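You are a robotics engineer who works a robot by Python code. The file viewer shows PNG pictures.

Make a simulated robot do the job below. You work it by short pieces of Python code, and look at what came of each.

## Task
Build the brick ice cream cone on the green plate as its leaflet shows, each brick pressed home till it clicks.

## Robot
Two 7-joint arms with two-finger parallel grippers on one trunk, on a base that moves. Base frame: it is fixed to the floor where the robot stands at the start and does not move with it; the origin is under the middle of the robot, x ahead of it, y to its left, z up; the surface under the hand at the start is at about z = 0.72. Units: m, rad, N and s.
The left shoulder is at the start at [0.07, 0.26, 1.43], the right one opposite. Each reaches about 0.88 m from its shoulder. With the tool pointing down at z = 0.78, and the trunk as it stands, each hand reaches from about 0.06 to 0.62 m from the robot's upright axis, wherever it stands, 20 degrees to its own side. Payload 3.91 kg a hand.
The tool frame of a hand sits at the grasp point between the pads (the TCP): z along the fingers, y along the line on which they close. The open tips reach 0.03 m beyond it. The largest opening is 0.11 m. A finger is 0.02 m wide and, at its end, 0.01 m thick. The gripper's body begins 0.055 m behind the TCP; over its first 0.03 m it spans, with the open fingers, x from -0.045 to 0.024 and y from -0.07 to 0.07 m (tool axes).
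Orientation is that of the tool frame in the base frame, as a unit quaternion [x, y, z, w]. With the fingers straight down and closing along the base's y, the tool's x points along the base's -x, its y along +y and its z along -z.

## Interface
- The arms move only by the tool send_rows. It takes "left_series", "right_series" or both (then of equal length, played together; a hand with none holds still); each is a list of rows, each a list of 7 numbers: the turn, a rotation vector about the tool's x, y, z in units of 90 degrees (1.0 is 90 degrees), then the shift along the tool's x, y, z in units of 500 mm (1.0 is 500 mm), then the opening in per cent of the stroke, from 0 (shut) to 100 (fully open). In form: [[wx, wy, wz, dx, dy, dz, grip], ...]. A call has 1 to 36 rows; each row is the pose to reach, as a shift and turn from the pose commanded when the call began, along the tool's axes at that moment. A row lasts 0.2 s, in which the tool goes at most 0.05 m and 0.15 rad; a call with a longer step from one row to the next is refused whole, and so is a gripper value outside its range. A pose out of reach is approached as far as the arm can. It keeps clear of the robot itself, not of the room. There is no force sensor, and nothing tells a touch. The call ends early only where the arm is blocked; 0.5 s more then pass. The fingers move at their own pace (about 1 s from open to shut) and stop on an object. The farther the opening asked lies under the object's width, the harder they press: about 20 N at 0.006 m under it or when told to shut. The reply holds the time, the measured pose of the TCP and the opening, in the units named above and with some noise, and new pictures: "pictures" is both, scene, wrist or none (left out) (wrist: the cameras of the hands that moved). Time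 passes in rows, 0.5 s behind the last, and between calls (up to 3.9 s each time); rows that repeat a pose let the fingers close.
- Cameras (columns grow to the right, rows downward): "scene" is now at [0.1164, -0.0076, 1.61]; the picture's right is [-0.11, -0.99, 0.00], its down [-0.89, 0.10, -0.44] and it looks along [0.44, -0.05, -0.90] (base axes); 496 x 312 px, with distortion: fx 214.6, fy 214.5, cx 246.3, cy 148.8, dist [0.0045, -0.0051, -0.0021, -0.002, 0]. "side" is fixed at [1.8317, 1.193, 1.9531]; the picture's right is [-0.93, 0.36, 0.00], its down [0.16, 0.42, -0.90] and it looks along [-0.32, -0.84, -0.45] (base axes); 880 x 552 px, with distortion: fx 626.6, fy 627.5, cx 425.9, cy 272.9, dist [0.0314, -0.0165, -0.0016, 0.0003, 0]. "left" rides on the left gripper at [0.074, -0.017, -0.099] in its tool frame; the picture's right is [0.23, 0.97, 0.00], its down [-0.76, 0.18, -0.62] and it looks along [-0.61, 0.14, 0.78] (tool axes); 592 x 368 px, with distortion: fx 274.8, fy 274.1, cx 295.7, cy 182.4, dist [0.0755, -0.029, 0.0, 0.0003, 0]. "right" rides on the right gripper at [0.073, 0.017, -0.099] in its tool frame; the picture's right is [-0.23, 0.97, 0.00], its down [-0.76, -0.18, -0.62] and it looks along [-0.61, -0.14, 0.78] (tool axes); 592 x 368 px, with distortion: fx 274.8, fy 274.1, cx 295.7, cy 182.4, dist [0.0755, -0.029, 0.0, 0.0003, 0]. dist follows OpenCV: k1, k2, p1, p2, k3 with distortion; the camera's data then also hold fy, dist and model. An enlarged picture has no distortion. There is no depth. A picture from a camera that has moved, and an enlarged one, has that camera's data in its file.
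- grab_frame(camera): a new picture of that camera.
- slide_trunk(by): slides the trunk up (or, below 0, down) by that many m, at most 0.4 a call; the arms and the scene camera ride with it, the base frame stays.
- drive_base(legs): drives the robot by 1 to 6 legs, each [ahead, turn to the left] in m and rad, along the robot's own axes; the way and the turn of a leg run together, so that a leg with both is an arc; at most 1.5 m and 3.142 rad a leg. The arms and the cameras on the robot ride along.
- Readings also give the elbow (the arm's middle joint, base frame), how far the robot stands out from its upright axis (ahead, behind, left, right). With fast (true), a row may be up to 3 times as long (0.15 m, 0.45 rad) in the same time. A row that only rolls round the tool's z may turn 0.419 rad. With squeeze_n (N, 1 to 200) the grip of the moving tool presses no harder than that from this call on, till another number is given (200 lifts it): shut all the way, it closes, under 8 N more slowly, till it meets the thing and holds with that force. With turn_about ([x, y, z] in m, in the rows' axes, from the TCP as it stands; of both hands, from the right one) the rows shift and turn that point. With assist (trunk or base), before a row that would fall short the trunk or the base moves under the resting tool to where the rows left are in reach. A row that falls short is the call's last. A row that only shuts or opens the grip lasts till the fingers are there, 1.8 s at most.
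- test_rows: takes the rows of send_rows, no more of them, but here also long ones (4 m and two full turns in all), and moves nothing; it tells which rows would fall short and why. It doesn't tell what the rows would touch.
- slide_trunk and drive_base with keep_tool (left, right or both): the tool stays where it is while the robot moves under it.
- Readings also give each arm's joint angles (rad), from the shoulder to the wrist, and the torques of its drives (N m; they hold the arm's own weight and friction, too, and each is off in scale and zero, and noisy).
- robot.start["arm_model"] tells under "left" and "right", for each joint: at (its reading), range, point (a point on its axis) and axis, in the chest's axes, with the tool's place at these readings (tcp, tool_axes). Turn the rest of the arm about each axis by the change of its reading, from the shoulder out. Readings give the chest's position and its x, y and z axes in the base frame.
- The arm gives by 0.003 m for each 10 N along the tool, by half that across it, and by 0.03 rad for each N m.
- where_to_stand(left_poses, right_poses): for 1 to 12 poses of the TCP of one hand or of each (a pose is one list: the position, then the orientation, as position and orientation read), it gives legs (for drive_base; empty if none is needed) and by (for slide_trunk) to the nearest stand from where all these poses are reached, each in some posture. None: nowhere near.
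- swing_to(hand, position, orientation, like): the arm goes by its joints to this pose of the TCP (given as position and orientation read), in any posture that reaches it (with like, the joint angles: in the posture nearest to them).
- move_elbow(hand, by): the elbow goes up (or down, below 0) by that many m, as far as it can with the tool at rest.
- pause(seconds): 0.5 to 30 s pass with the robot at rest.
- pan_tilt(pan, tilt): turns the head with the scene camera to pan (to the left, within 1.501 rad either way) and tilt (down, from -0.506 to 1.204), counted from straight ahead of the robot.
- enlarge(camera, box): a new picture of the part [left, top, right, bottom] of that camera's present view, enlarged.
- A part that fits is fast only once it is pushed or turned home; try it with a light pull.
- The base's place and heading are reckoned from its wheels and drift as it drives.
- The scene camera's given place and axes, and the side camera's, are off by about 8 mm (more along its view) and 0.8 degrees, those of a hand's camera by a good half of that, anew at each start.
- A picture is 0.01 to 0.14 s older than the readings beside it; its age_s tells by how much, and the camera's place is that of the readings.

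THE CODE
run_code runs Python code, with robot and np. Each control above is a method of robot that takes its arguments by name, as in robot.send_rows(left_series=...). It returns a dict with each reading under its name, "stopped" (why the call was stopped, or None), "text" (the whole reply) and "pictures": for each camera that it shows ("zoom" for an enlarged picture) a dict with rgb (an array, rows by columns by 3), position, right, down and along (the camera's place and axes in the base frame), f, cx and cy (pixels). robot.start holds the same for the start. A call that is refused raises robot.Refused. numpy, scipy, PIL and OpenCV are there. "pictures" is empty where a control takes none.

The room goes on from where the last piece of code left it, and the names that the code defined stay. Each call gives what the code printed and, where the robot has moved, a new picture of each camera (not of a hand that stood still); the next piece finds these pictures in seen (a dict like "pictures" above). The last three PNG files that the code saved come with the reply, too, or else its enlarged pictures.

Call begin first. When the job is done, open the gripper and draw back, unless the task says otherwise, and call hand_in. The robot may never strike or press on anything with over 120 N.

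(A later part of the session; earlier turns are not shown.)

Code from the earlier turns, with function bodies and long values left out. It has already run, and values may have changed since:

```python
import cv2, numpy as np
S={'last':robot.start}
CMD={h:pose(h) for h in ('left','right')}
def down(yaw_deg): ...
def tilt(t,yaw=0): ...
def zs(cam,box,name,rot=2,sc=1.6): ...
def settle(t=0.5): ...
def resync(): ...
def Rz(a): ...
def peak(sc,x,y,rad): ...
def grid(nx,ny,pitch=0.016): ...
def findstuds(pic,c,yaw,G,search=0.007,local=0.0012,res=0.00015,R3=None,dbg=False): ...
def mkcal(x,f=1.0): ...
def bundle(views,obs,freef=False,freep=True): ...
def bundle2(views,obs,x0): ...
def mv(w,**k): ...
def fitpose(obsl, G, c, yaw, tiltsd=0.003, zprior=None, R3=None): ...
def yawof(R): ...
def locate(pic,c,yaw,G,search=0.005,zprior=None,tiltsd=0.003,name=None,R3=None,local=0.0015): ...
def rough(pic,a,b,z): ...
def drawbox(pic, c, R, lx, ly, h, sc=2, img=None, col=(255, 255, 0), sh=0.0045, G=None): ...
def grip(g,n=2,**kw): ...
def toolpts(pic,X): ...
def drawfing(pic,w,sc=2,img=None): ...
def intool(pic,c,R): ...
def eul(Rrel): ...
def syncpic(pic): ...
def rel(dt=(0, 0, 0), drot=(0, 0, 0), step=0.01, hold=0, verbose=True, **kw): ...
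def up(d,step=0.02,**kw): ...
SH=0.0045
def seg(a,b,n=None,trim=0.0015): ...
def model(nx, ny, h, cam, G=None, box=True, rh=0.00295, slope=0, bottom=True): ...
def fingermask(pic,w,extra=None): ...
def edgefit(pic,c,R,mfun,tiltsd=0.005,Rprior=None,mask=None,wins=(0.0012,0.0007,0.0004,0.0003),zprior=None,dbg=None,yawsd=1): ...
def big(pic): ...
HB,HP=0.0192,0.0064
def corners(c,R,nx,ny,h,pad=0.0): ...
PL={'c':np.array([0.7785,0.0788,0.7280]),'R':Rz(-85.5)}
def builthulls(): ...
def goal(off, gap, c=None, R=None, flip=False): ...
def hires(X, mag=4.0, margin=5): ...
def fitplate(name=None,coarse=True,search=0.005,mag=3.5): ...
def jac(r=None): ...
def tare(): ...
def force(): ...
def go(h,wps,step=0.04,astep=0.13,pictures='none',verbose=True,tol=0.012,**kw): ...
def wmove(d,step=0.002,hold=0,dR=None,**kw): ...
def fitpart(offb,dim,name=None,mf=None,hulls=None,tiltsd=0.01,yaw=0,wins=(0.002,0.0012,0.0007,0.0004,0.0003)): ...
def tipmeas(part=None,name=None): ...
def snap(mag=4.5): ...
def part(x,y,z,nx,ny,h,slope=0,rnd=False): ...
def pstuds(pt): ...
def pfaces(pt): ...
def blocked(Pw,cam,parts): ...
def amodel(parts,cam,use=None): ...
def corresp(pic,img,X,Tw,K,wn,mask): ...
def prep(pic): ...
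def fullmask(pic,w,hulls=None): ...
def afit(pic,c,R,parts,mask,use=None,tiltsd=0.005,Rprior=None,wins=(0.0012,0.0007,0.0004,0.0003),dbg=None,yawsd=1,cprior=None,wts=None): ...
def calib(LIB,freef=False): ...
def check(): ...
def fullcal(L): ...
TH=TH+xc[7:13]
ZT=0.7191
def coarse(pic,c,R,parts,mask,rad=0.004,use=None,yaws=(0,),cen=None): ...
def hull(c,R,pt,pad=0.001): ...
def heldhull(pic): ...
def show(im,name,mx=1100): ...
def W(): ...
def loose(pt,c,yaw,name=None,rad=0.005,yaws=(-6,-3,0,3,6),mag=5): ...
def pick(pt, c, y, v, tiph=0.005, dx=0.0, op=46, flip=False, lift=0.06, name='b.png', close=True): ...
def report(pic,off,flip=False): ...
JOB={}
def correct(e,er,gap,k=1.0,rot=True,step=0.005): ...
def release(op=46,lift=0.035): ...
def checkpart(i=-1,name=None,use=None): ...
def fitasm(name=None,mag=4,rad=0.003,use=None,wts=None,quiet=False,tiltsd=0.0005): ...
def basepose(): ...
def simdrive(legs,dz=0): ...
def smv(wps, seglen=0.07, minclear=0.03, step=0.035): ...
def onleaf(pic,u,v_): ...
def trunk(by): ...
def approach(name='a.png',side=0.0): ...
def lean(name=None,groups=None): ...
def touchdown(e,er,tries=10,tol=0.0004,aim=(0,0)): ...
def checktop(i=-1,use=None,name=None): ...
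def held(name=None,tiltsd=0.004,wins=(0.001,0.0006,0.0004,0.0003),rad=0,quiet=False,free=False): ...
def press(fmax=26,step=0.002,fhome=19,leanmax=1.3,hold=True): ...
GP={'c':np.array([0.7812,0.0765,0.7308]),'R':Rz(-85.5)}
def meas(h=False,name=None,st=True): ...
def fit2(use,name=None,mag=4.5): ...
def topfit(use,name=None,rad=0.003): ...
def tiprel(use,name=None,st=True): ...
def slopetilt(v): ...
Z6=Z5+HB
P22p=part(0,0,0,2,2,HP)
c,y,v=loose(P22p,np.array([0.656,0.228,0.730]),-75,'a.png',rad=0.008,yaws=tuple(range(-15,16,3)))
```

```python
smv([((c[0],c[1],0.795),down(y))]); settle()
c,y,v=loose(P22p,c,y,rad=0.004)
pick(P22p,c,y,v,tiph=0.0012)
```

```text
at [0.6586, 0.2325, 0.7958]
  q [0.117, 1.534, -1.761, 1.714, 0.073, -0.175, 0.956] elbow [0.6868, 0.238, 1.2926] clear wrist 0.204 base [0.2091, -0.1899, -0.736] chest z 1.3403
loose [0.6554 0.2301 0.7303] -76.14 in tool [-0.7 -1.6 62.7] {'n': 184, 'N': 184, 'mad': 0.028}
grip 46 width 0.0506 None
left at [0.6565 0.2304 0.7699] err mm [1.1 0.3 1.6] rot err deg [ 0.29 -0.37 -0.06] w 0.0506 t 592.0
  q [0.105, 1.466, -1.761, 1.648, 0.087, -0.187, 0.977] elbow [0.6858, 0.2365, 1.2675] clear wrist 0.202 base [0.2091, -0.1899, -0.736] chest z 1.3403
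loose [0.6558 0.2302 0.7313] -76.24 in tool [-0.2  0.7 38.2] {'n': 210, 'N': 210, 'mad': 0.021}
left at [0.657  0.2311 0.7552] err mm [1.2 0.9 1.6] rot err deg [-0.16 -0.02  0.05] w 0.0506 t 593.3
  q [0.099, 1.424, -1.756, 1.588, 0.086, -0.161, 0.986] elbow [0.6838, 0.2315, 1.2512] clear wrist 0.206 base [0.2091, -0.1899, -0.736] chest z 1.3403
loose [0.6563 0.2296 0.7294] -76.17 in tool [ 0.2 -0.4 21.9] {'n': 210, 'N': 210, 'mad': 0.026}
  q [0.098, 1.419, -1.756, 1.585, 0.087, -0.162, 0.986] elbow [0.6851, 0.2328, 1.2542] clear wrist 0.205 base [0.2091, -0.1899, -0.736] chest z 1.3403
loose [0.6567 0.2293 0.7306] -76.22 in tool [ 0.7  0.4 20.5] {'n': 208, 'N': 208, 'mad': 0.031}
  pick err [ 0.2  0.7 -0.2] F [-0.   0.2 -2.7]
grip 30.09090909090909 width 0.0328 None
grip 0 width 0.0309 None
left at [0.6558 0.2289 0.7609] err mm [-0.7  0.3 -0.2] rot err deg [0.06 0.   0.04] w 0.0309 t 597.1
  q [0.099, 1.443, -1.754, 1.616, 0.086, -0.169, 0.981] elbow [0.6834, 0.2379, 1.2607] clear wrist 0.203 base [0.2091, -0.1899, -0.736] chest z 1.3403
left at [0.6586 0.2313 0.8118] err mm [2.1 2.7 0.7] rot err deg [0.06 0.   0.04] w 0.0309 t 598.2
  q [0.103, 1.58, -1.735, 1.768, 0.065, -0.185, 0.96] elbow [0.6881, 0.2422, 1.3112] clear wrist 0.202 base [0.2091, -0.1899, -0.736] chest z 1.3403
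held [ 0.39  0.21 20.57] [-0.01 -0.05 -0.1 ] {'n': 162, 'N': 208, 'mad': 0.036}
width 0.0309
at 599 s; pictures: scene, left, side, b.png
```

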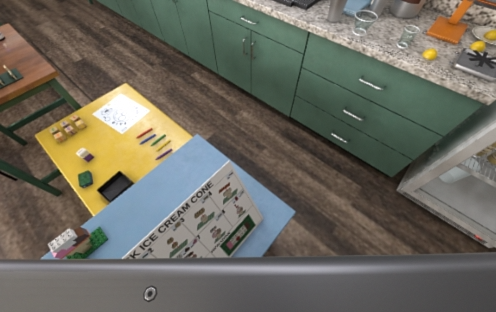

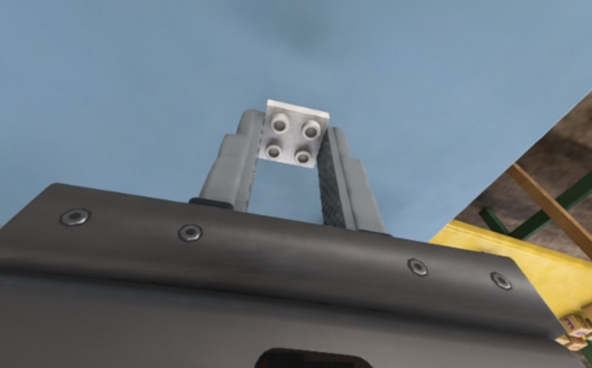

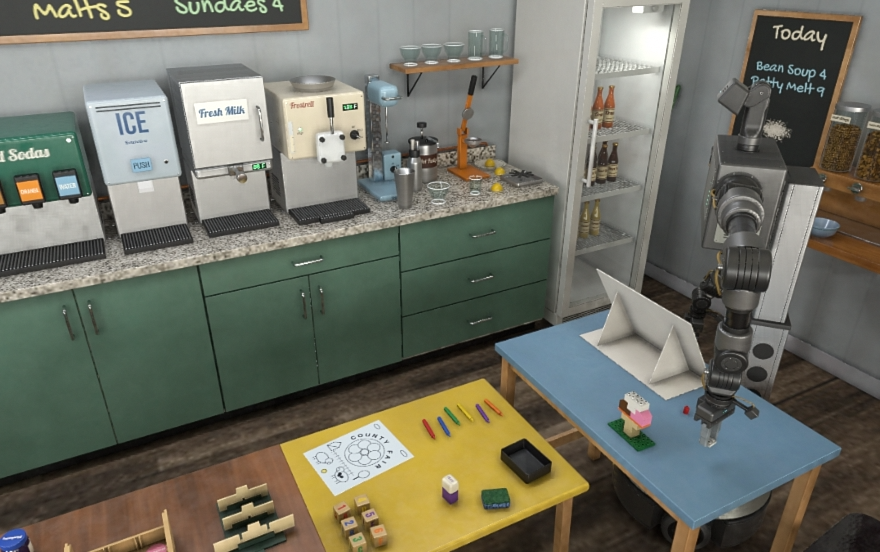

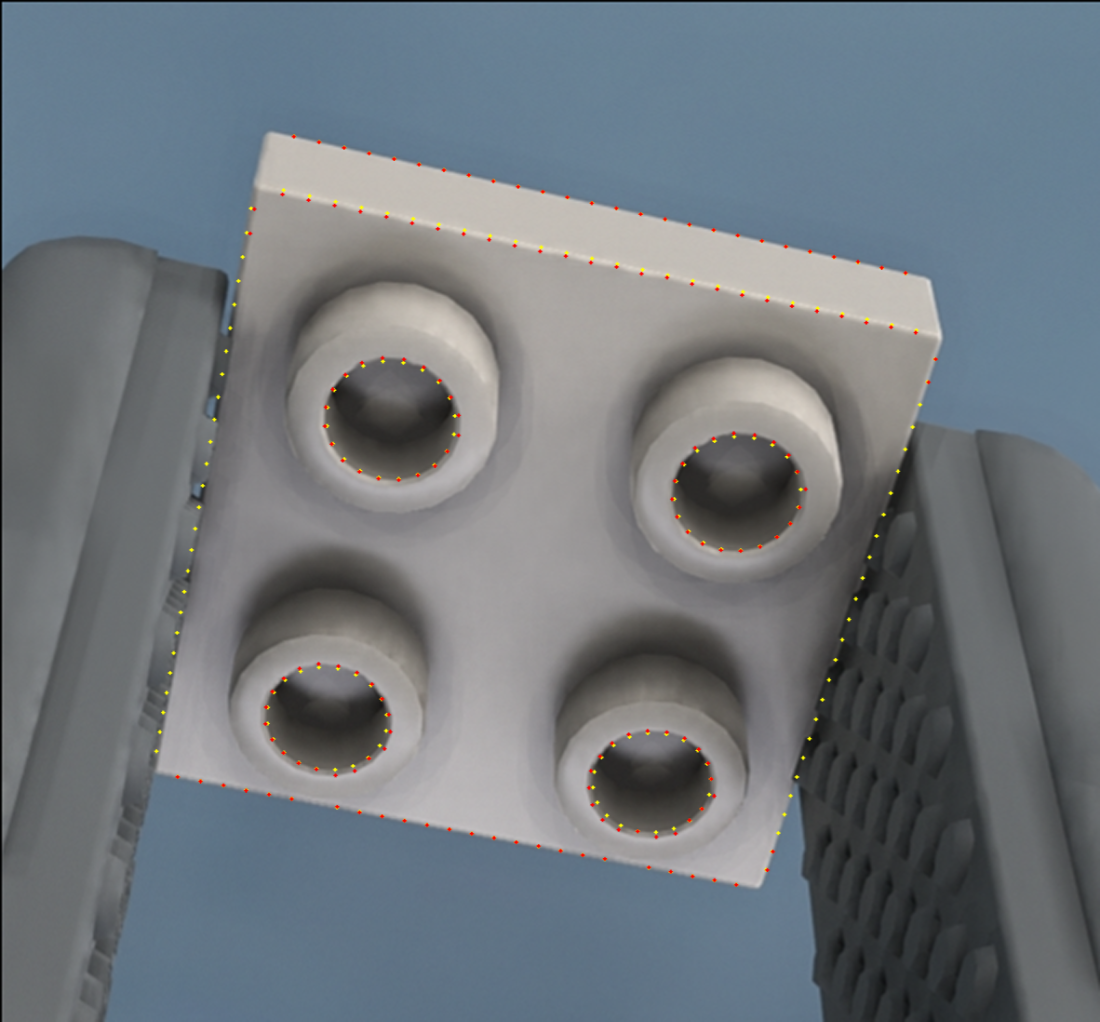

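```python
JOB.update(off=(0,0,Z6+HB+HP),use=[8,10],flip=False)
PL.update(c=np.array([0.77989,0.07719,0.7300]),R=GP['R'].copy())
pg,Rg=goal(JOB['off'],0.04); print(pg)
smv([((0.66,0.225,0.925),down(-80)),(pg,Rg)])
settle(); tare(); v,e,er=meas(True,'a.png')
```

```text
[0.77997999 0.07703917 0.91856939]
at [0.6619, 0.2276, 0.9254]
  q [0.185, 1.894, -1.723, 2.047, -0.04, -0.161, 0.869] elbow [0.6648, 0.2453, 1.4279] clear palm 0.19 base [0.2091, -0.1899, -0.736] chest z 1.3368
at [0.7816, 0.0802, 0.9209]
  q [0.325, 1.648, -1.07, 1.962, -0.846, -0.188, 1.079] elbow [0.7003, 0.2299, 1.3435] clear palm 0.16 base [0.2091, -0.1899, -0.736] chest z 1.3374
held [ 0.4  0.2 20.6] [-0.03 -0.04 -0.17] {'n': 162, 'N': 208, 'mad': 0.036}
seat err mm [-2.68  2.32 40.51] deg [-0.28 -0.25  0.53] F [-0.2 -0.3  1.9] | plate [0.78   0.0762 0.7296] -85.5 258 0.053 top vs plate [ 0.71 -0.73  0.41] 271 0.063
at 604 s; pictures: scene, left, side, a.png
```

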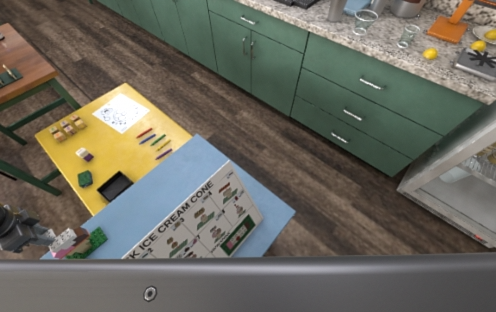

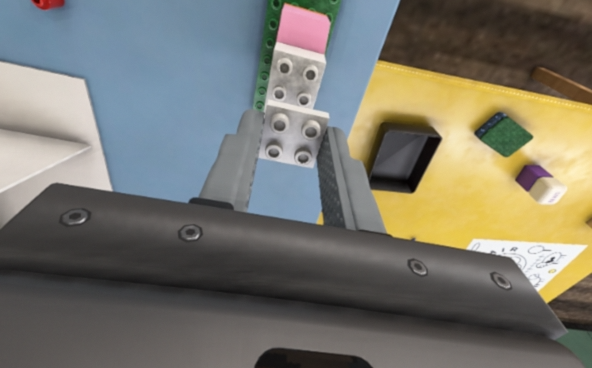

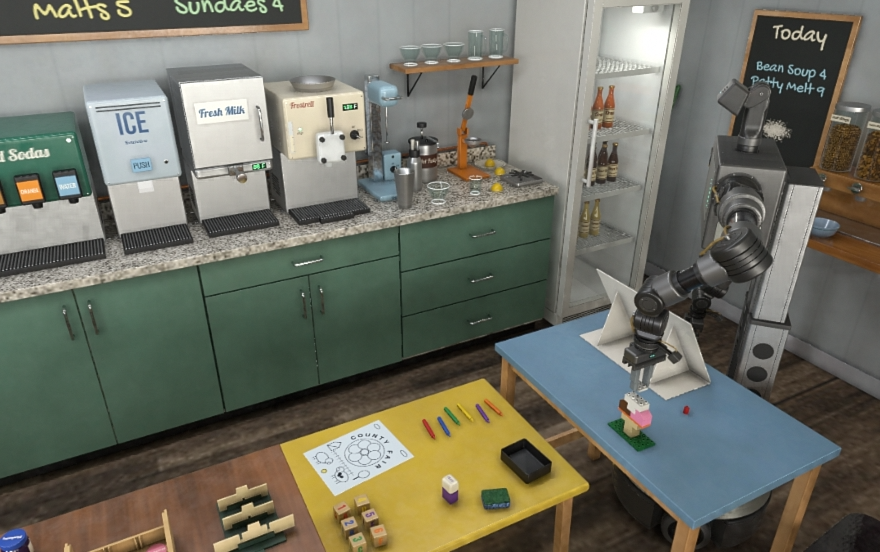

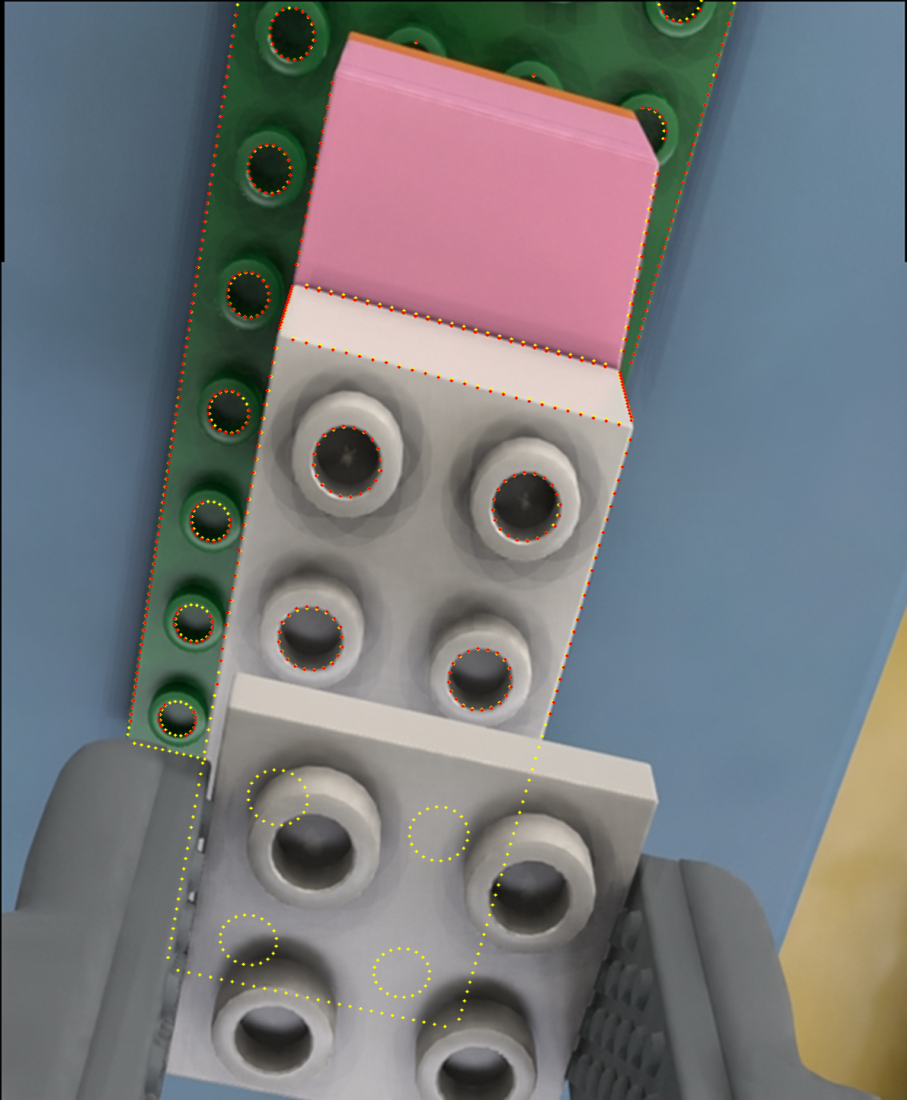

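```python
JOB.update(use=[10],lean=np.radians([0.35,0.3,0]),dz=0.0003)
syncpic(v); correct(e,er,0.022,step=0.01); v,e,er=approach()
```

```text
held [ 0.43  0.21 20.57] [-0.03 -0.06 -0.14] {'n': 162, 'N': 208, 'mad': 0.035}
seat err mm [ 0.29 -0.32 22.06] deg [-0.09 -0.04 -0.04] F [0. 0. 0.] | plate [0.7796 0.077  0.7299] -85.5 213 0.052 top vs plate [ 0.5  -0.6   0.47] 178 0.043
seat err mm [-0.23 -0.52 11.45] deg [-0.09  0.05 -0.04] F [-0.4  0.4 -2.6] | plate [0.7793 0.0788 0.7304] -85.5 213 0.054 top vs plate [ 0.8  -0.57  0.48] 156 0.043
seat err mm [-0.24 -0.48  7.15] deg [ 0.39 -0.27 -0.03] F [-0.2  0.3 -1.1] | plate [0.7807 0.0774 0.7281] -85.6 217 0.055 top vs plate [ 0.7  -0.97  0.56] 182 0.042
at 607 s; pictures: scene, left, side, a.png
```

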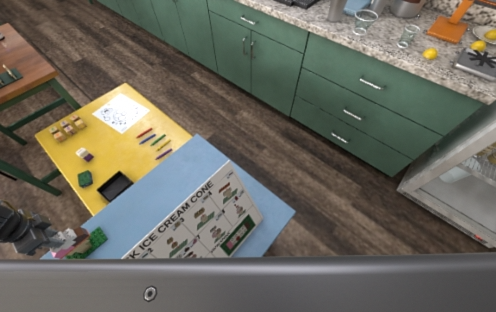

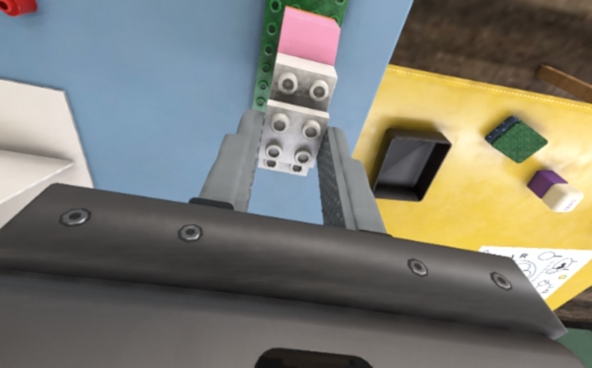

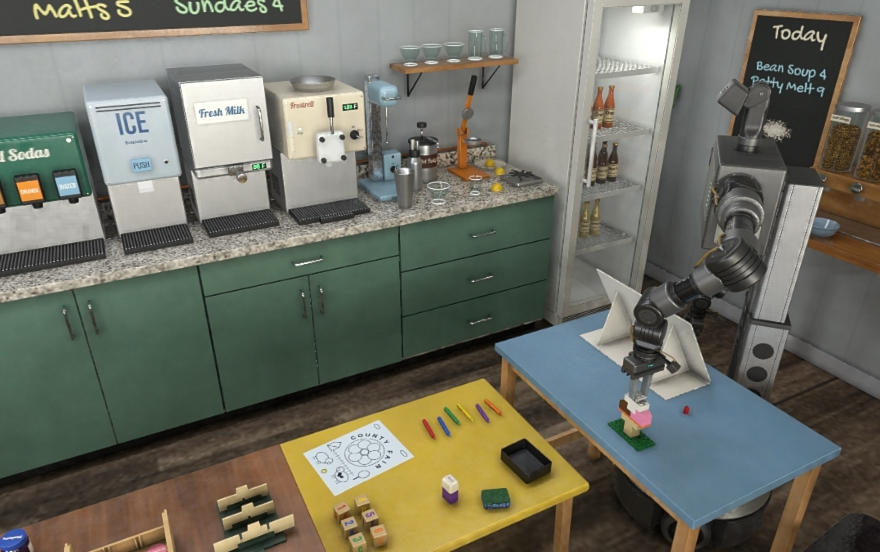

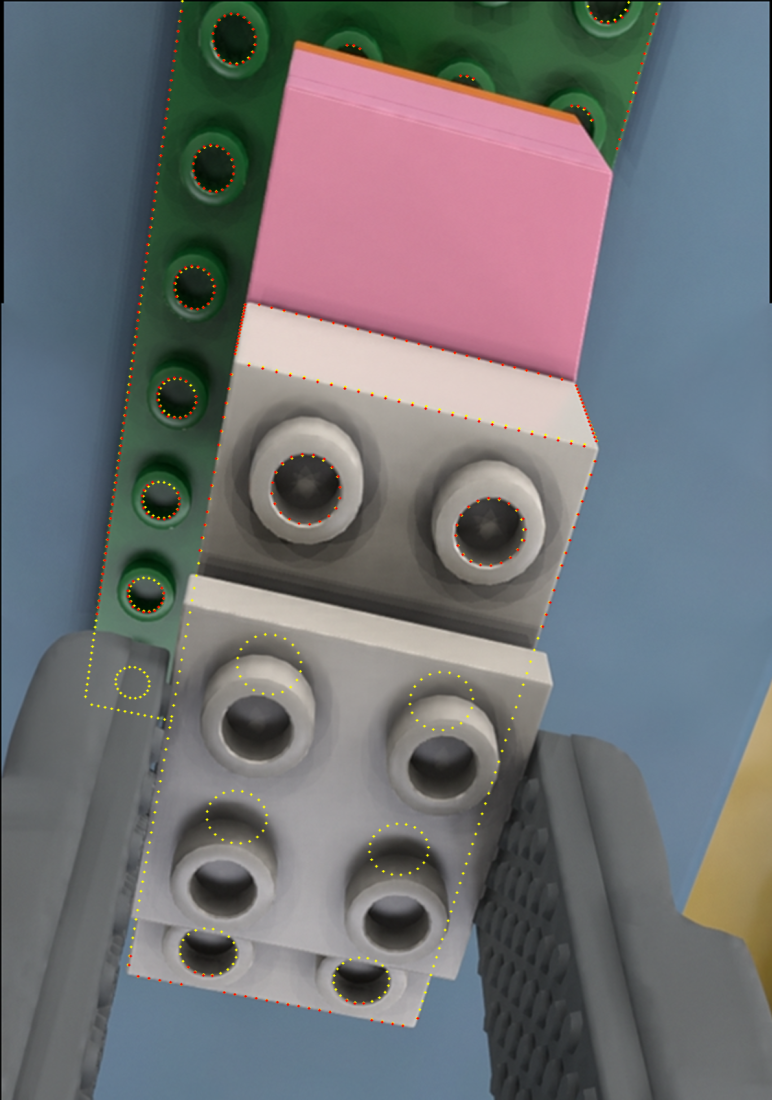

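```python
ok,e,er=touchdown(e,er); print(ok)
if ok:
    e,er=press(fmax=21,fhome=17,step=0.0016)
v,e,er=meas(True,'a.png')
```

```text
seat err mm [-0.56  0.23  3.98] deg [ 0.22 -0.27 -0.05] F [-0.5  0.4 -0.6] | plate [0.7789 0.0765 0.7298] -85.6 221 0.056 top vs plate [ 0.61 -0.56  0.67] 199 0.045
seat err mm [0.08 0.05 3.04] deg [ 0.37 -0.22  0.07] F [-0.3  0.1 -3. ] | plate [0.7802 0.0775 0.7297] -85.7 217 0.056 top vs plate [ 0.77 -0.64  0.6 ] 200 0.042
True
seat err mm [0.08 0.05 2.79] deg [ 0.42 -0.2   0.06] F [ 0.2  0.3 -8.6] | plate [0.7803 0.0774 0.7296] -85.7 215 0.055 top vs plate [ 0.8  -0.61  0.57] 200 0.035
seat err mm [0.08 0.06 2.34] deg [ 0.48 -0.17  0.07] F [ 0.5  0.1 -8.9] | plate [0.7802 0.0779 0.7296] -85.7 214 0.056 top vs plate [ 0.86 -0.68  0.55] 200 0.037
seat err mm [ 0.07  0.07 -0.12] deg [ 0.34 -0.24  0.07] F [ 0.7 -0.3 -8. ] | plate [0.7797 0.0783 0.7302] -85.7 214 0.052 top vs plate [ 0.54 -0.5   0.63] 211 0.036
seat err mm [ 0.07  0.07 -0.14] deg [ 0.36 -0.24  0.06] F [  1.    0.  -12.9] | plate [0.7797 0.0784 0.7302] -85.6 212 0.057 top vs plate [ 0.56 -0.52  0.63] 213 0.034
seat err mm [ 0.07  0.06 -0.12] deg [ 0.38 -0.22  0.07] F [  1.4  -0.  -15.1] | plate [0.7796 0.0784 0.7302] -85.7 211 0.057 top vs plate [ 0.59 -0.54  0.6 ] 212 0.035
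seat err mm [ 0.08  0.07 -0.15] deg [ 0.33 -0.18  0.06] F [  2.4   0.8 -18.8] | plate [0.7797 0.0783 0.7302] -85.7 211 0.061 top vs plate [ 0.78 -0.43  0.59] 214 0.032
held [ 0.4   0.21 20.61] [ 0.01 -0.05 -0.12] {'n': 162, 'N': 208, 'mad': 0.053}
seat err mm [ 0.1   0.06 -0.18] deg [ 0.29 -0.18  0.04] F [  2.2   0.7 -17.9] | plate [0.7796 0.0783 0.7302] -85.7 211 0.053 top vs plate [ 0.78 -0.41  0.6 ] 214 0.035
at 616 s; pictures: scene, left, side, a.png
```

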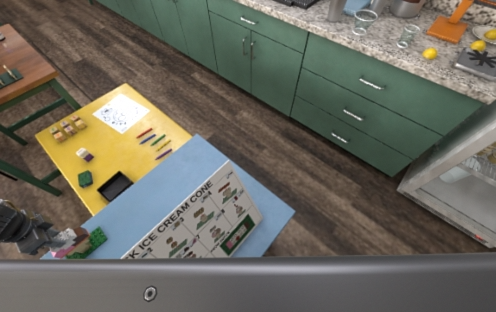

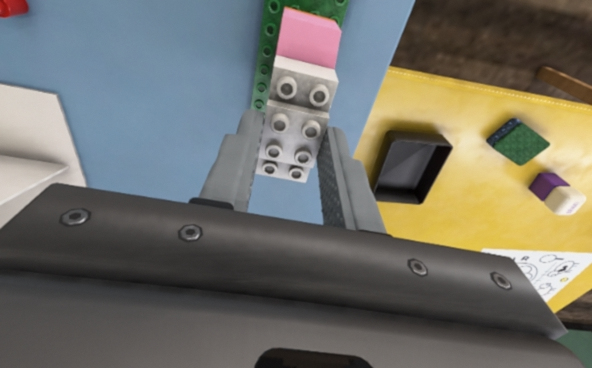

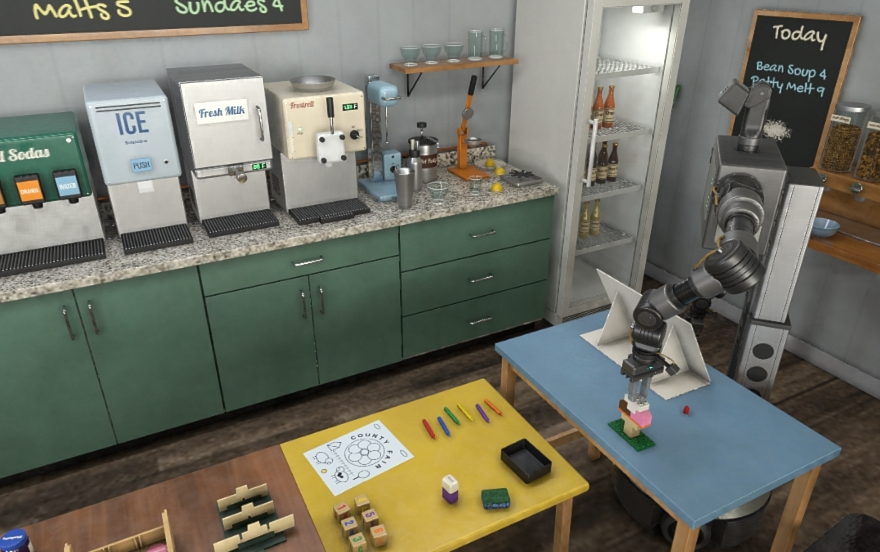

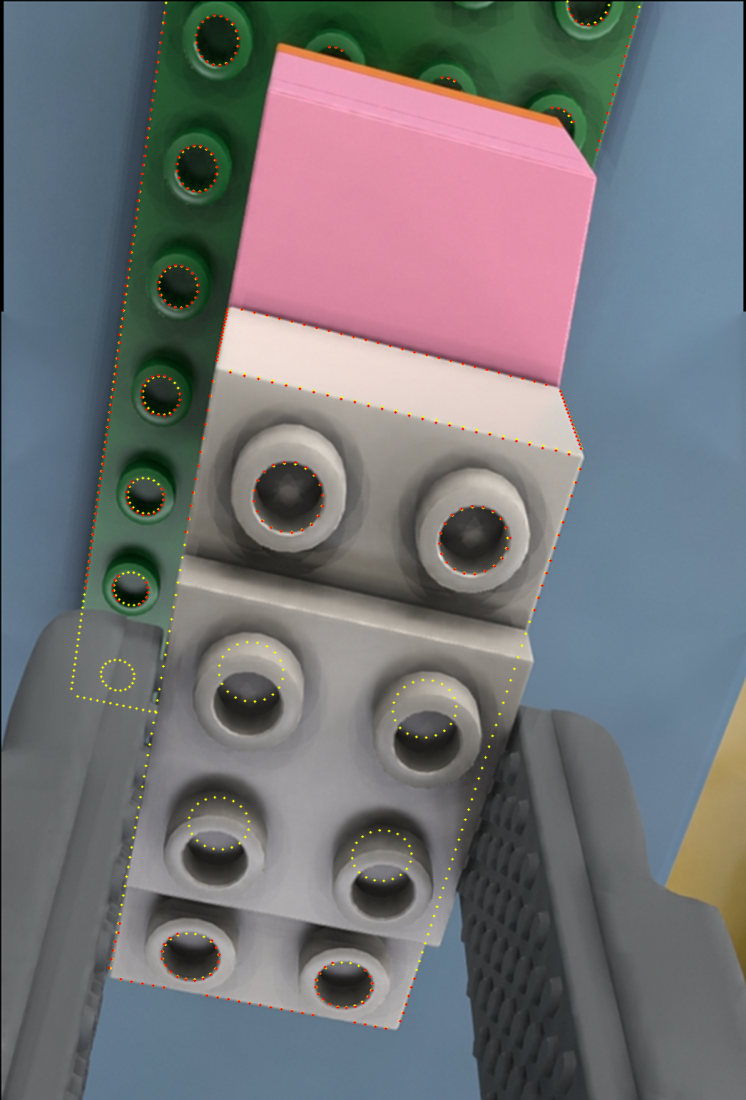

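```python
release()
settle(); v=topfit([10,11]); print(PL['c'],S['fit']); TOPPOSE=dict(PL)
smv([((0.775,0.085,0.94),down(-85)),((0.69,0.10,0.94),down(-40)),((0.69,0.08,0.885),tilt(24,4))])
grip(70)
v=lean('a.png',groups=[[7,8,9],[10],[11]])
```

```text
grip 46 width 0.0509 None
left at [0.778  0.0758 0.9152] err mm [-1.8  0.1  2.6] rot err deg [-0.16 -0.25 -0.15] w 0.0509 t 619.3
  q [0.307, 1.637, -1.068, 1.97, -0.829, -0.222, 1.079] elbow [0.7006, 0.2294, 1.3411] clear palm 0.156 base [0.2091, -0.1899, -0.736] chest z 1.3377
[0.78006362 0.07786935 0.73056449] {'n': 418, 'N': 421, 'mad': 0.04}
at [0.7731, 0.0851, 0.9423]
  q [0.312, 1.723, -1.07, 2.033, -0.817, -0.175, 1.101] elbow [0.6914, 0.2359, 1.3721] clear palm 0.156 base [0.2091, -0.1899, -0.736] chest z 1.3364
at [0.6877, 0.1031, 0.9415]
  q [0.314, 1.806, -1.349, 2.251, -0.565, -0.361, 1.885] elbow [0.6795, 0.2466, 1.3976] clear palm 0.096 base [0.2091, -0.1899, -0.736] chest z 1.3406
at [0.69, 0.0827, 0.8864]
  q [0.201, 1.571, -1.691, 2.271, 0.391, -0.965, 2.061] elbow [0.6912, 0.2361, 1.3107] clear cam 0.06 base [0.2091, -0.1899, -0.736] chest z 1.3407
grip 70 width 0.0769 None
plate [0.7792 0.0778 0.7313] -85.8 [0.04 0.24] {'n': 696, 'N': 696, 'mad': 0.041}
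[7, 8, 9] off mm [ 0.58 -0.57  0.09] deg [0.7  0.46 0.14] {'n': 226, 'N': 267, 'mad': 0.039}
[10] off mm [ 0.75 -0.78  0.03] deg [0.71 0.44 0.11] {'n': 275, 'N': 276, 'mad': 0.039}
[11] off mm [ 0.79 -0.65 -0.08] deg [1.08 0.44 0.06] {'n': 191, 'N': 191, 'mad': 0.061}
at 627 s; pictures: scene, left, side, a.png
```

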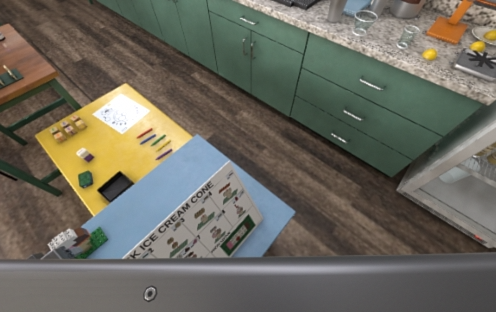

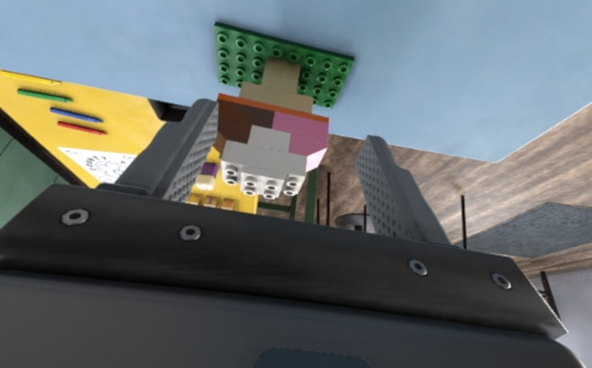

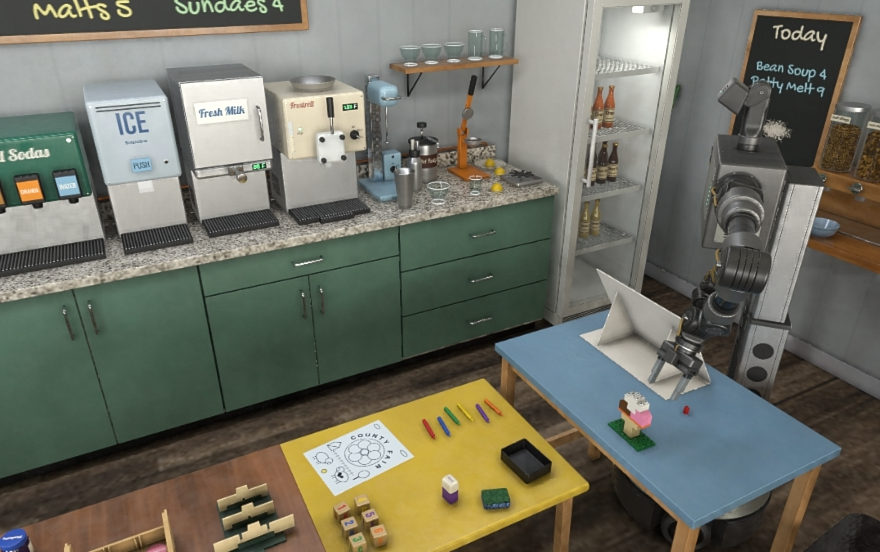

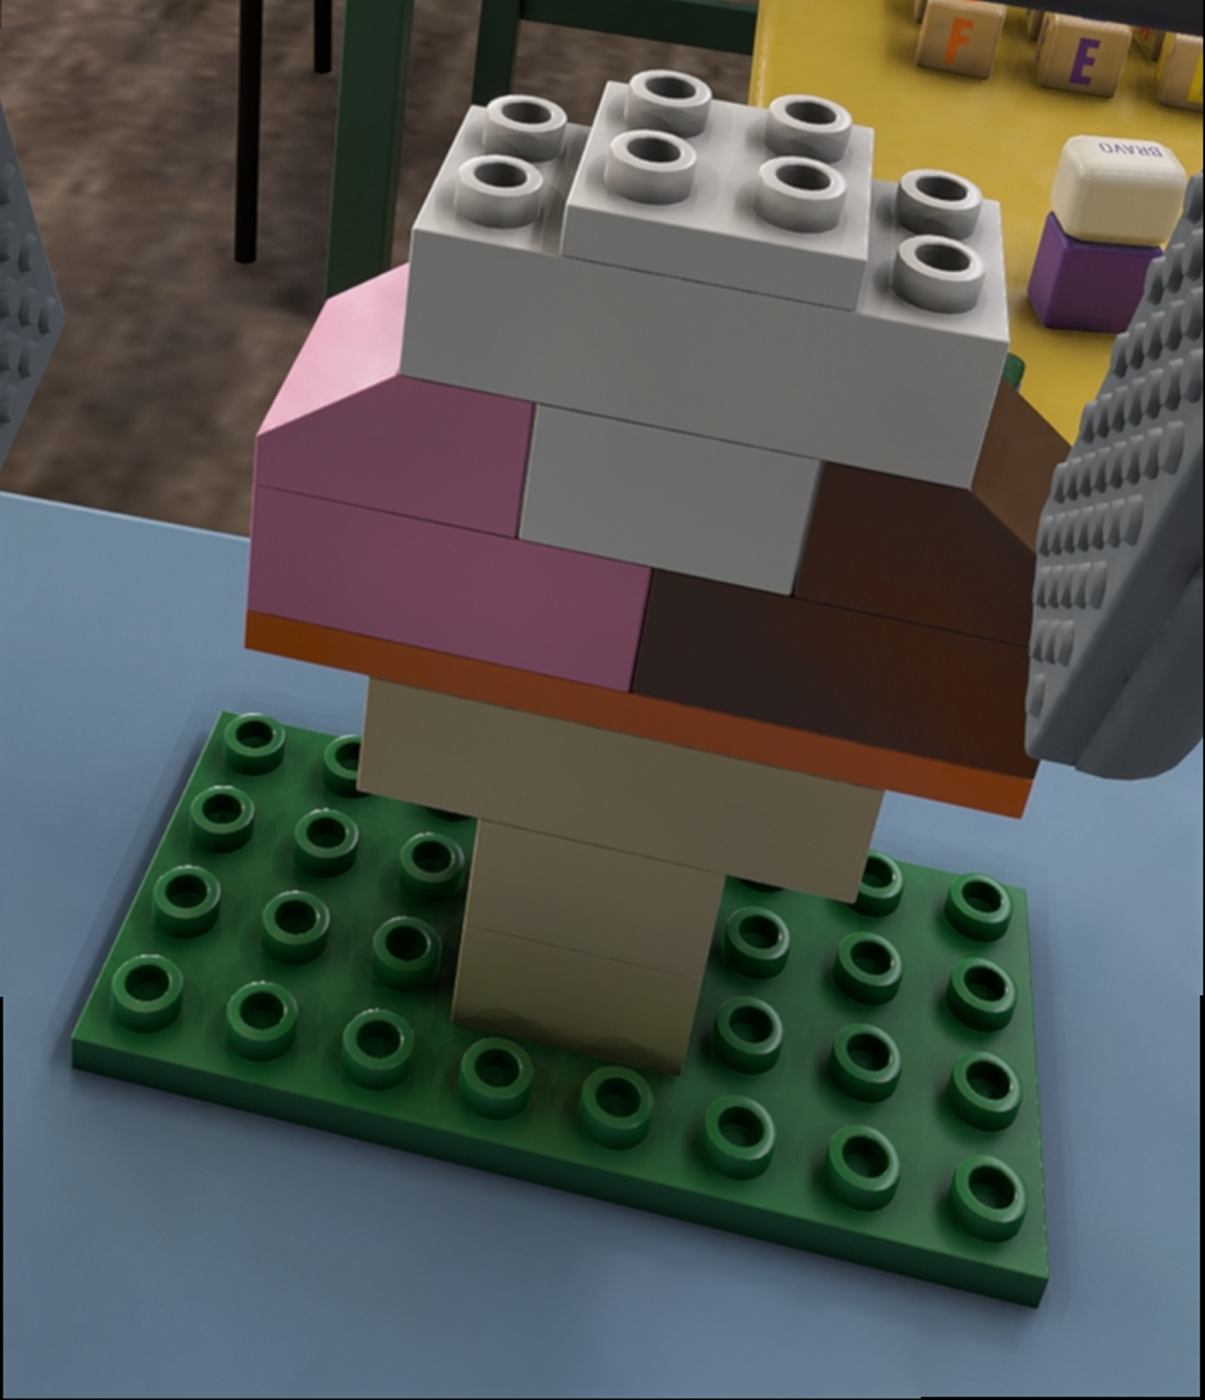

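```python
import os
print([f for f in os.listdir('.') if not f[0].isdigit()][:60])
zs('scene',[165,165,275,265],'a.png',0,2)
```

```text
['now.json', '.link', '.new', 'a.png', '.mark', 'c.png', '.shown', 'printed.txt', 'pics', 'b.png']
at 627 s; pictures: a.png
```

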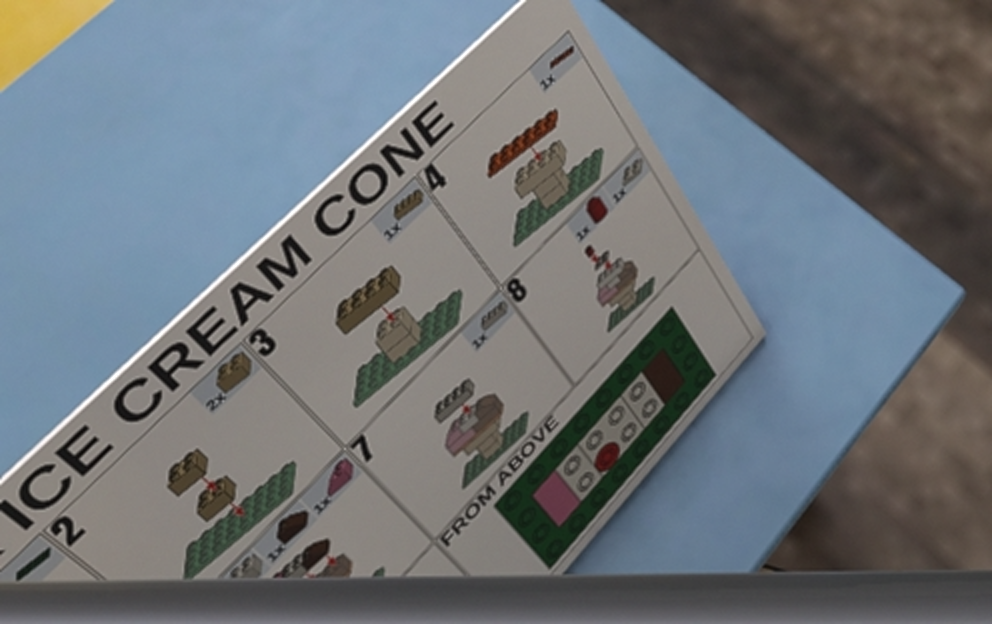

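```python
grip(40)
smv([((0.67,0.13,0.90),down(-40)),((0.62,0.13,0.86),tilt(10,-85.5)),((0.585,0.10,0.80),tilt(10,-85.5))])
settle()
v=hires(hull(np.array([0.566,0.060,ZT+HB+SH]),np.eye(3),part(0,0,0,1,1,HB),0.015),5.9); show(big(v),'a.png')
```

```text
grip 40 width 0.044 None
at [0.6714, 0.1344, 0.9018]
  q [0.23, 1.756, -1.497, 2.161, -0.323, -0.387, 1.74] elbow [0.6828, 0.2442, 1.379] clear palm 0.1 base [0.2091, -0.1899, -0.736] chest z 1.3406
at [0.6199, 0.1324, 0.86]
  q [0.091, 1.649, -1.716, 2.094, 0.192, -0.312, 0.719] elbow [0.6863, 0.2428, 1.3407] clear palm 0.114 base [0.2091, -0.1899, -0.736] chest z 1.3406
at [0.5852, 0.1049, 0.8033]
  q [0.058, 1.456, -1.728, 2.03, 0.255, -0.438, 0.695] elbow [0.6844, 0.2349, 1.2672] clear wrist 0.086 base [0.2091, -0.1899, -0.736] chest z 1.3407
at 635 s; pictures: scene, left, side, a.png
```

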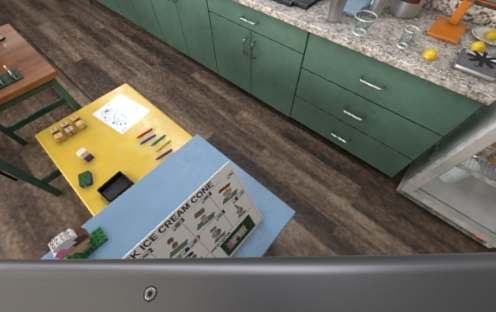

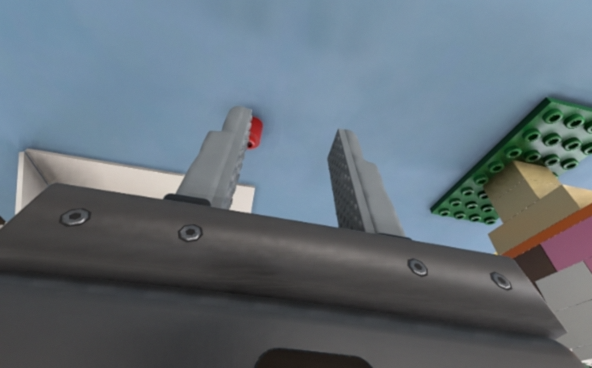

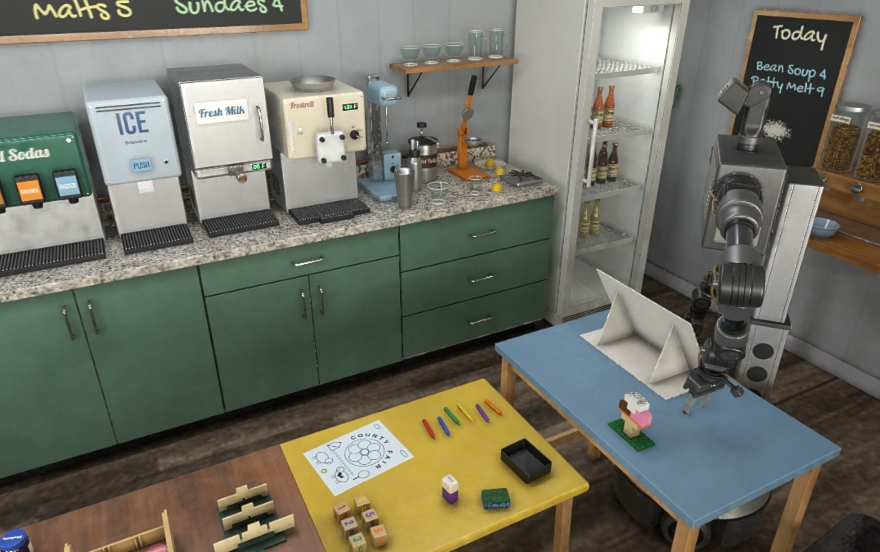

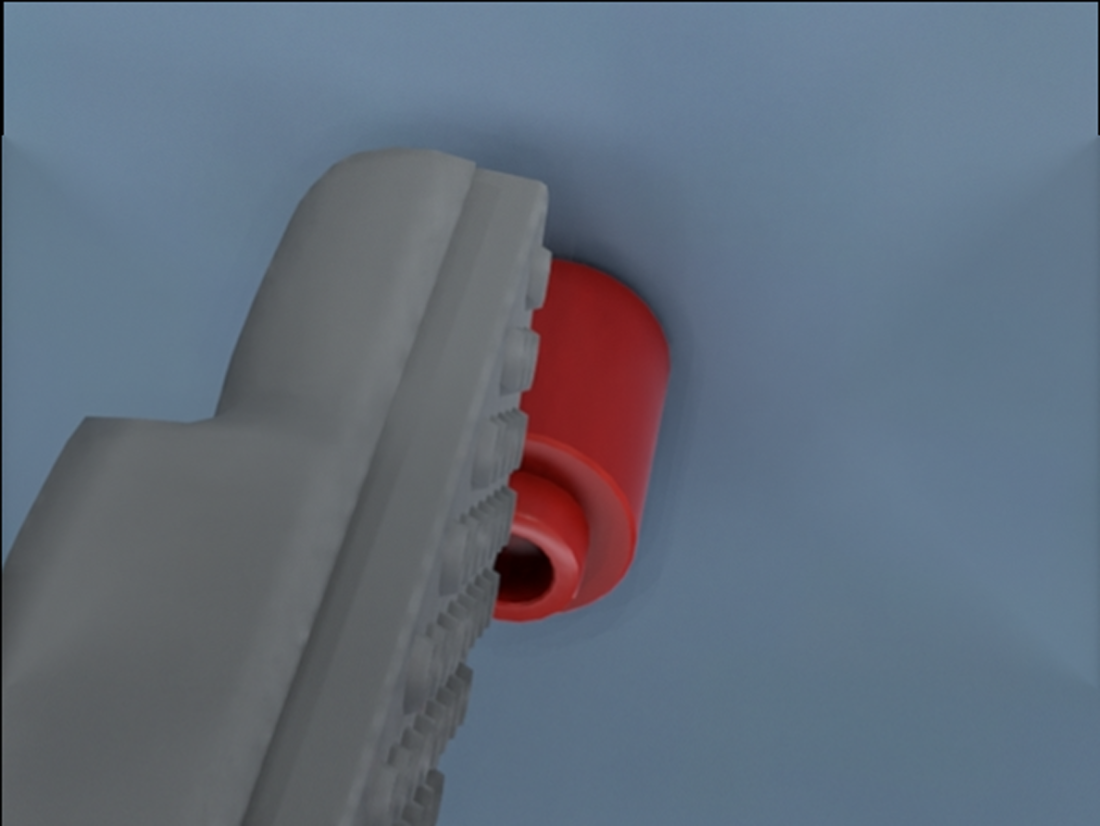

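```python
print(TH)
_amodel=amodel; RB={'r':0.0079}
def amodel(parts,cam,use=None):
    out=[list(x) for x in _amodel(parts,cam,use)]; P_,T,K,D,I=out; ez=np.array([0,0,1.])
    for ip,pt in enumerate(parts):
        if not pt['rnd'] or (use is not None and ip not in use): continue
        r=RB['r']; d=cam[:2]-pt['o'][:2]; a0=np.arctan2(d[1],d[0]); al=np.arccos(min(1,r/np.linalg.norm(d)))
        def add(p,t,k=0): P_.append(pt['o']+p);T.append(t);K.append(k);D.append(np.zeros((6,3)));I.append(ip)
        for a in a0+np.linspace(-al,al,20):
            add(np.array([r*np.cos(a),r*np.sin(a),-SH-pt['h']+TH[5]]),np.array([-np.sin(a),np.cos(a),0]))
        for a in np.r_[a0+np.linspace(al,np.pi-0.75,6),a0-np.linspace(al,np.pi-0.75,6)]:
            add(np.array([r*np.cos(a),r*np.sin(a),-SH-0.0001]),np.array([-np.sin(a),np.cos(a),0]))
        for a in (a0-al,a0+al):
            for z in np.linspace(0.002,pt['h']-0.002,10): add(np.array([r*np.cos(a),r*np.sin(a),-SH-z]),ez)
    return np.array(P_),np.array(T),np.array(K,float),np.array(D),np.array(I)
PC=part(0,0,0,1,1,HB,rnd=True)
def cloose(c,name=None,rad=0.004):
    R=Rz(-85.5); v=hires(hull(c,R,PC,0.008+rad),5.9); mk=fullmask(v,W()); im=big(v) if name else None
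    c,_=coarse(v,np.array(c,float),R,[PC],mk,rad); c0=c.copy()
    c,R=afit(v,c,R,[PC],mk,tiltsd=0.002,yawsd=0.001,dbg=im,wins=(0.0012,0.0008,0.0005,0.0004,0.0003),cprior=(c0,np.array([1,1,0.002])))
    t,Rr=intool(v,c,R); print('cherry',c.round(4),'in tool',(t*1e3).round(1),S['fit'])
    if name: show(im,name)
    return c,v
smv([((0.566,0.078,0.797),tilt(10,-85.5))]); settle()
c,v=cloose(np.array([0.566,0.060,ZT+HB+SH]),'a.png',rad=0.007)
```

```text
[2.47194132e-04 4.53260982e-03 2.87115674e-03 2.00000819e-04
 9.24081792e-05 4.16771812e-04]
at [0.5667, 0.0821, 0.8006]
  q [0.047, 1.405, -1.723, 2.075, 0.274, -0.532, 0.67] elbow [0.6813, 0.231, 1.2473] clear wrist 0.06 base [0.2091, -0.1899, -0.736] chest z 1.3407
cherry [0.5654 0.0543 0.7406] in tool [-15.7  -2.9  61.6] {'n': 70, 'N': 72, 'mad': 0.032}
at 636 s; pictures: scene, left, side, a.png
```

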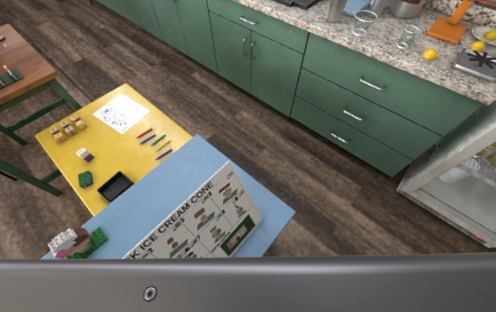

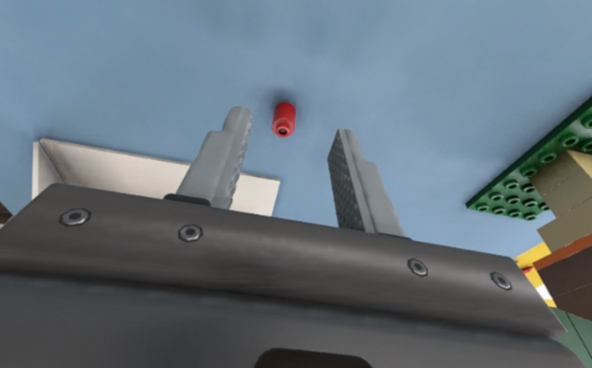

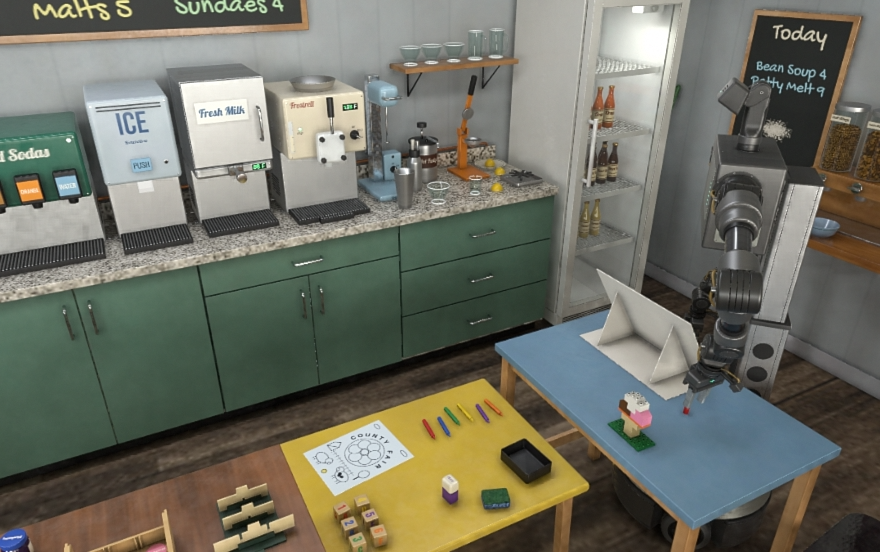

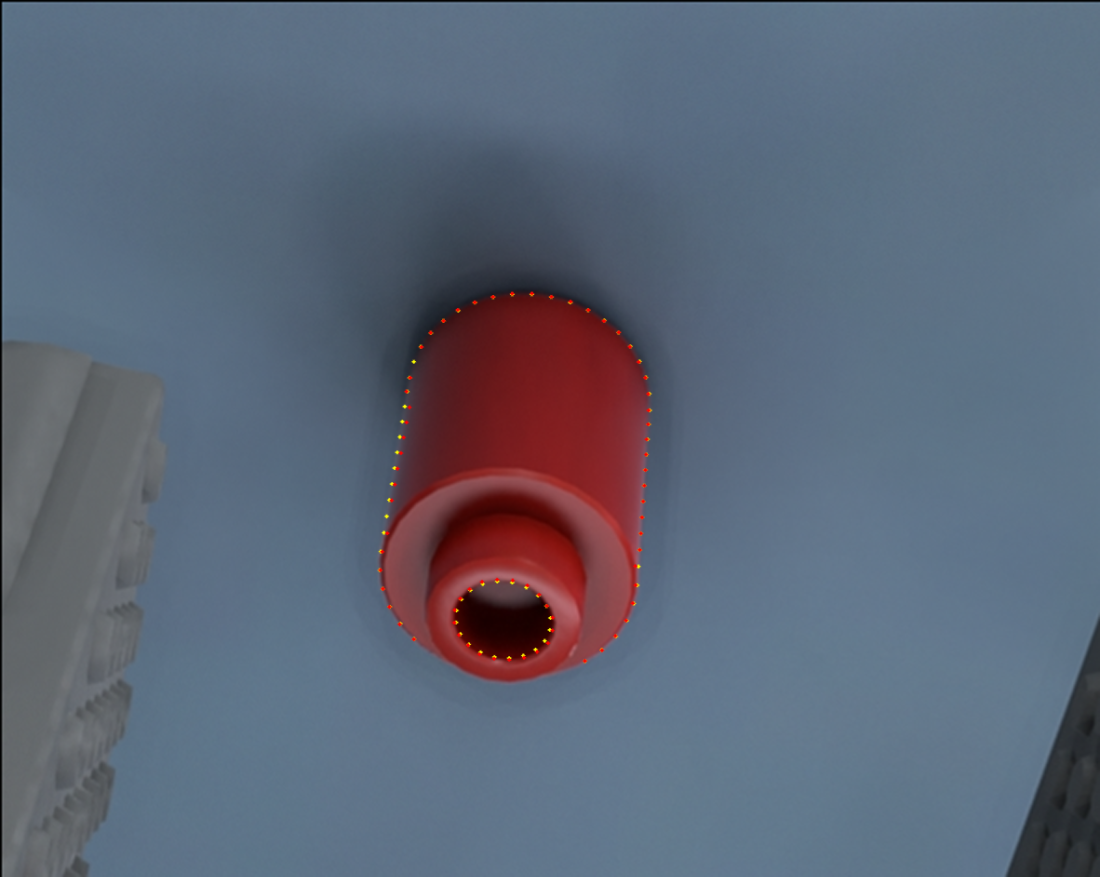

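```python
RB['r']=0.00777
c,v=cloose(c+[0,0.002,0.002],rad=0.002)
RC=tilt(10,-85.5)
def ctp(c,h=0): return (np.array([c[0],c[1],c[2]-SH-HB+0.014+h])-RC.apply([0,0,0.0247]),RC)
syncpic(v); smv([ctp(c,0.025)],step=0.015); settle(); c,v=cloose(c,rad=0.004); syncpic(v); tare()
smv([ctp(c,0.006)],step=0.01); settle(); c,v=cloose(c,rad=0.003); syncpic(v)
for k in range(4):
    mv([ctp(c)],step=0.005,verbose=False); settle(); c,v=cloose(c,'a.png',rad=0.002); syncpic(v)
    e=ctp(c)[0]-CMD['left'][0]; print('  pick err',(e*1e3).round(1),'F',force())
    if np.abs(e[:2]).max()<0.0007 and abs(e[2])<0.0008: break
```

```text
cherry [0.5652 0.0553 0.7419] in tool [-15.   -3.   60.1] {'n': 70, 'N': 72, 'mad': 0.036}
at [0.5658, 0.0601, 0.7819]
  q [0.141, 1.339, -1.77, 2.056, 0.218, -0.595, 0.716] elbow [0.6853, 0.2233, 1.2253] clear wrist 0.04 base [0.2091, -0.1899, -0.736] chest z 1.3392
cherry [0.566  0.0557 0.7422] in tool [ 3.4  0.3 38.9] {'n': 70, 'N': 72, 'mad': 0.04}
at [0.5647, 0.0629, 0.7622]
  q [0.124, 1.297, -1.768, 1.986, 0.239, -0.557, 0.716] elbow [0.6817, 0.2171, 1.206] clear wrist 0.048 base [0.2091, -0.1899, -0.736] chest z 1.3392
cherry [0.5649 0.0553 0.7429] in tool [-0.8  0.6 20.5] {'n': 72, 'N': 72, 'mad': 0.024}
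  q [0.127, 1.286, -1.763, 1.967, 0.218, -0.552, 0.74] elbow [0.6839, 0.2157, 1.203] clear wrist 0.049 base [0.2091, -0.1899, -0.736] chest z 1.3392
cherry [0.5652 0.0559 0.7409] in tool [-2.3 -0.4 14.8] {'n': 72, 'N': 72, 'mad': 0.028}
  pick err [-0.4 -0.5  0.4] F [ 0.3 -0.4 -2.7]
at 640 s; pictures: scene, left, side, a.png
```

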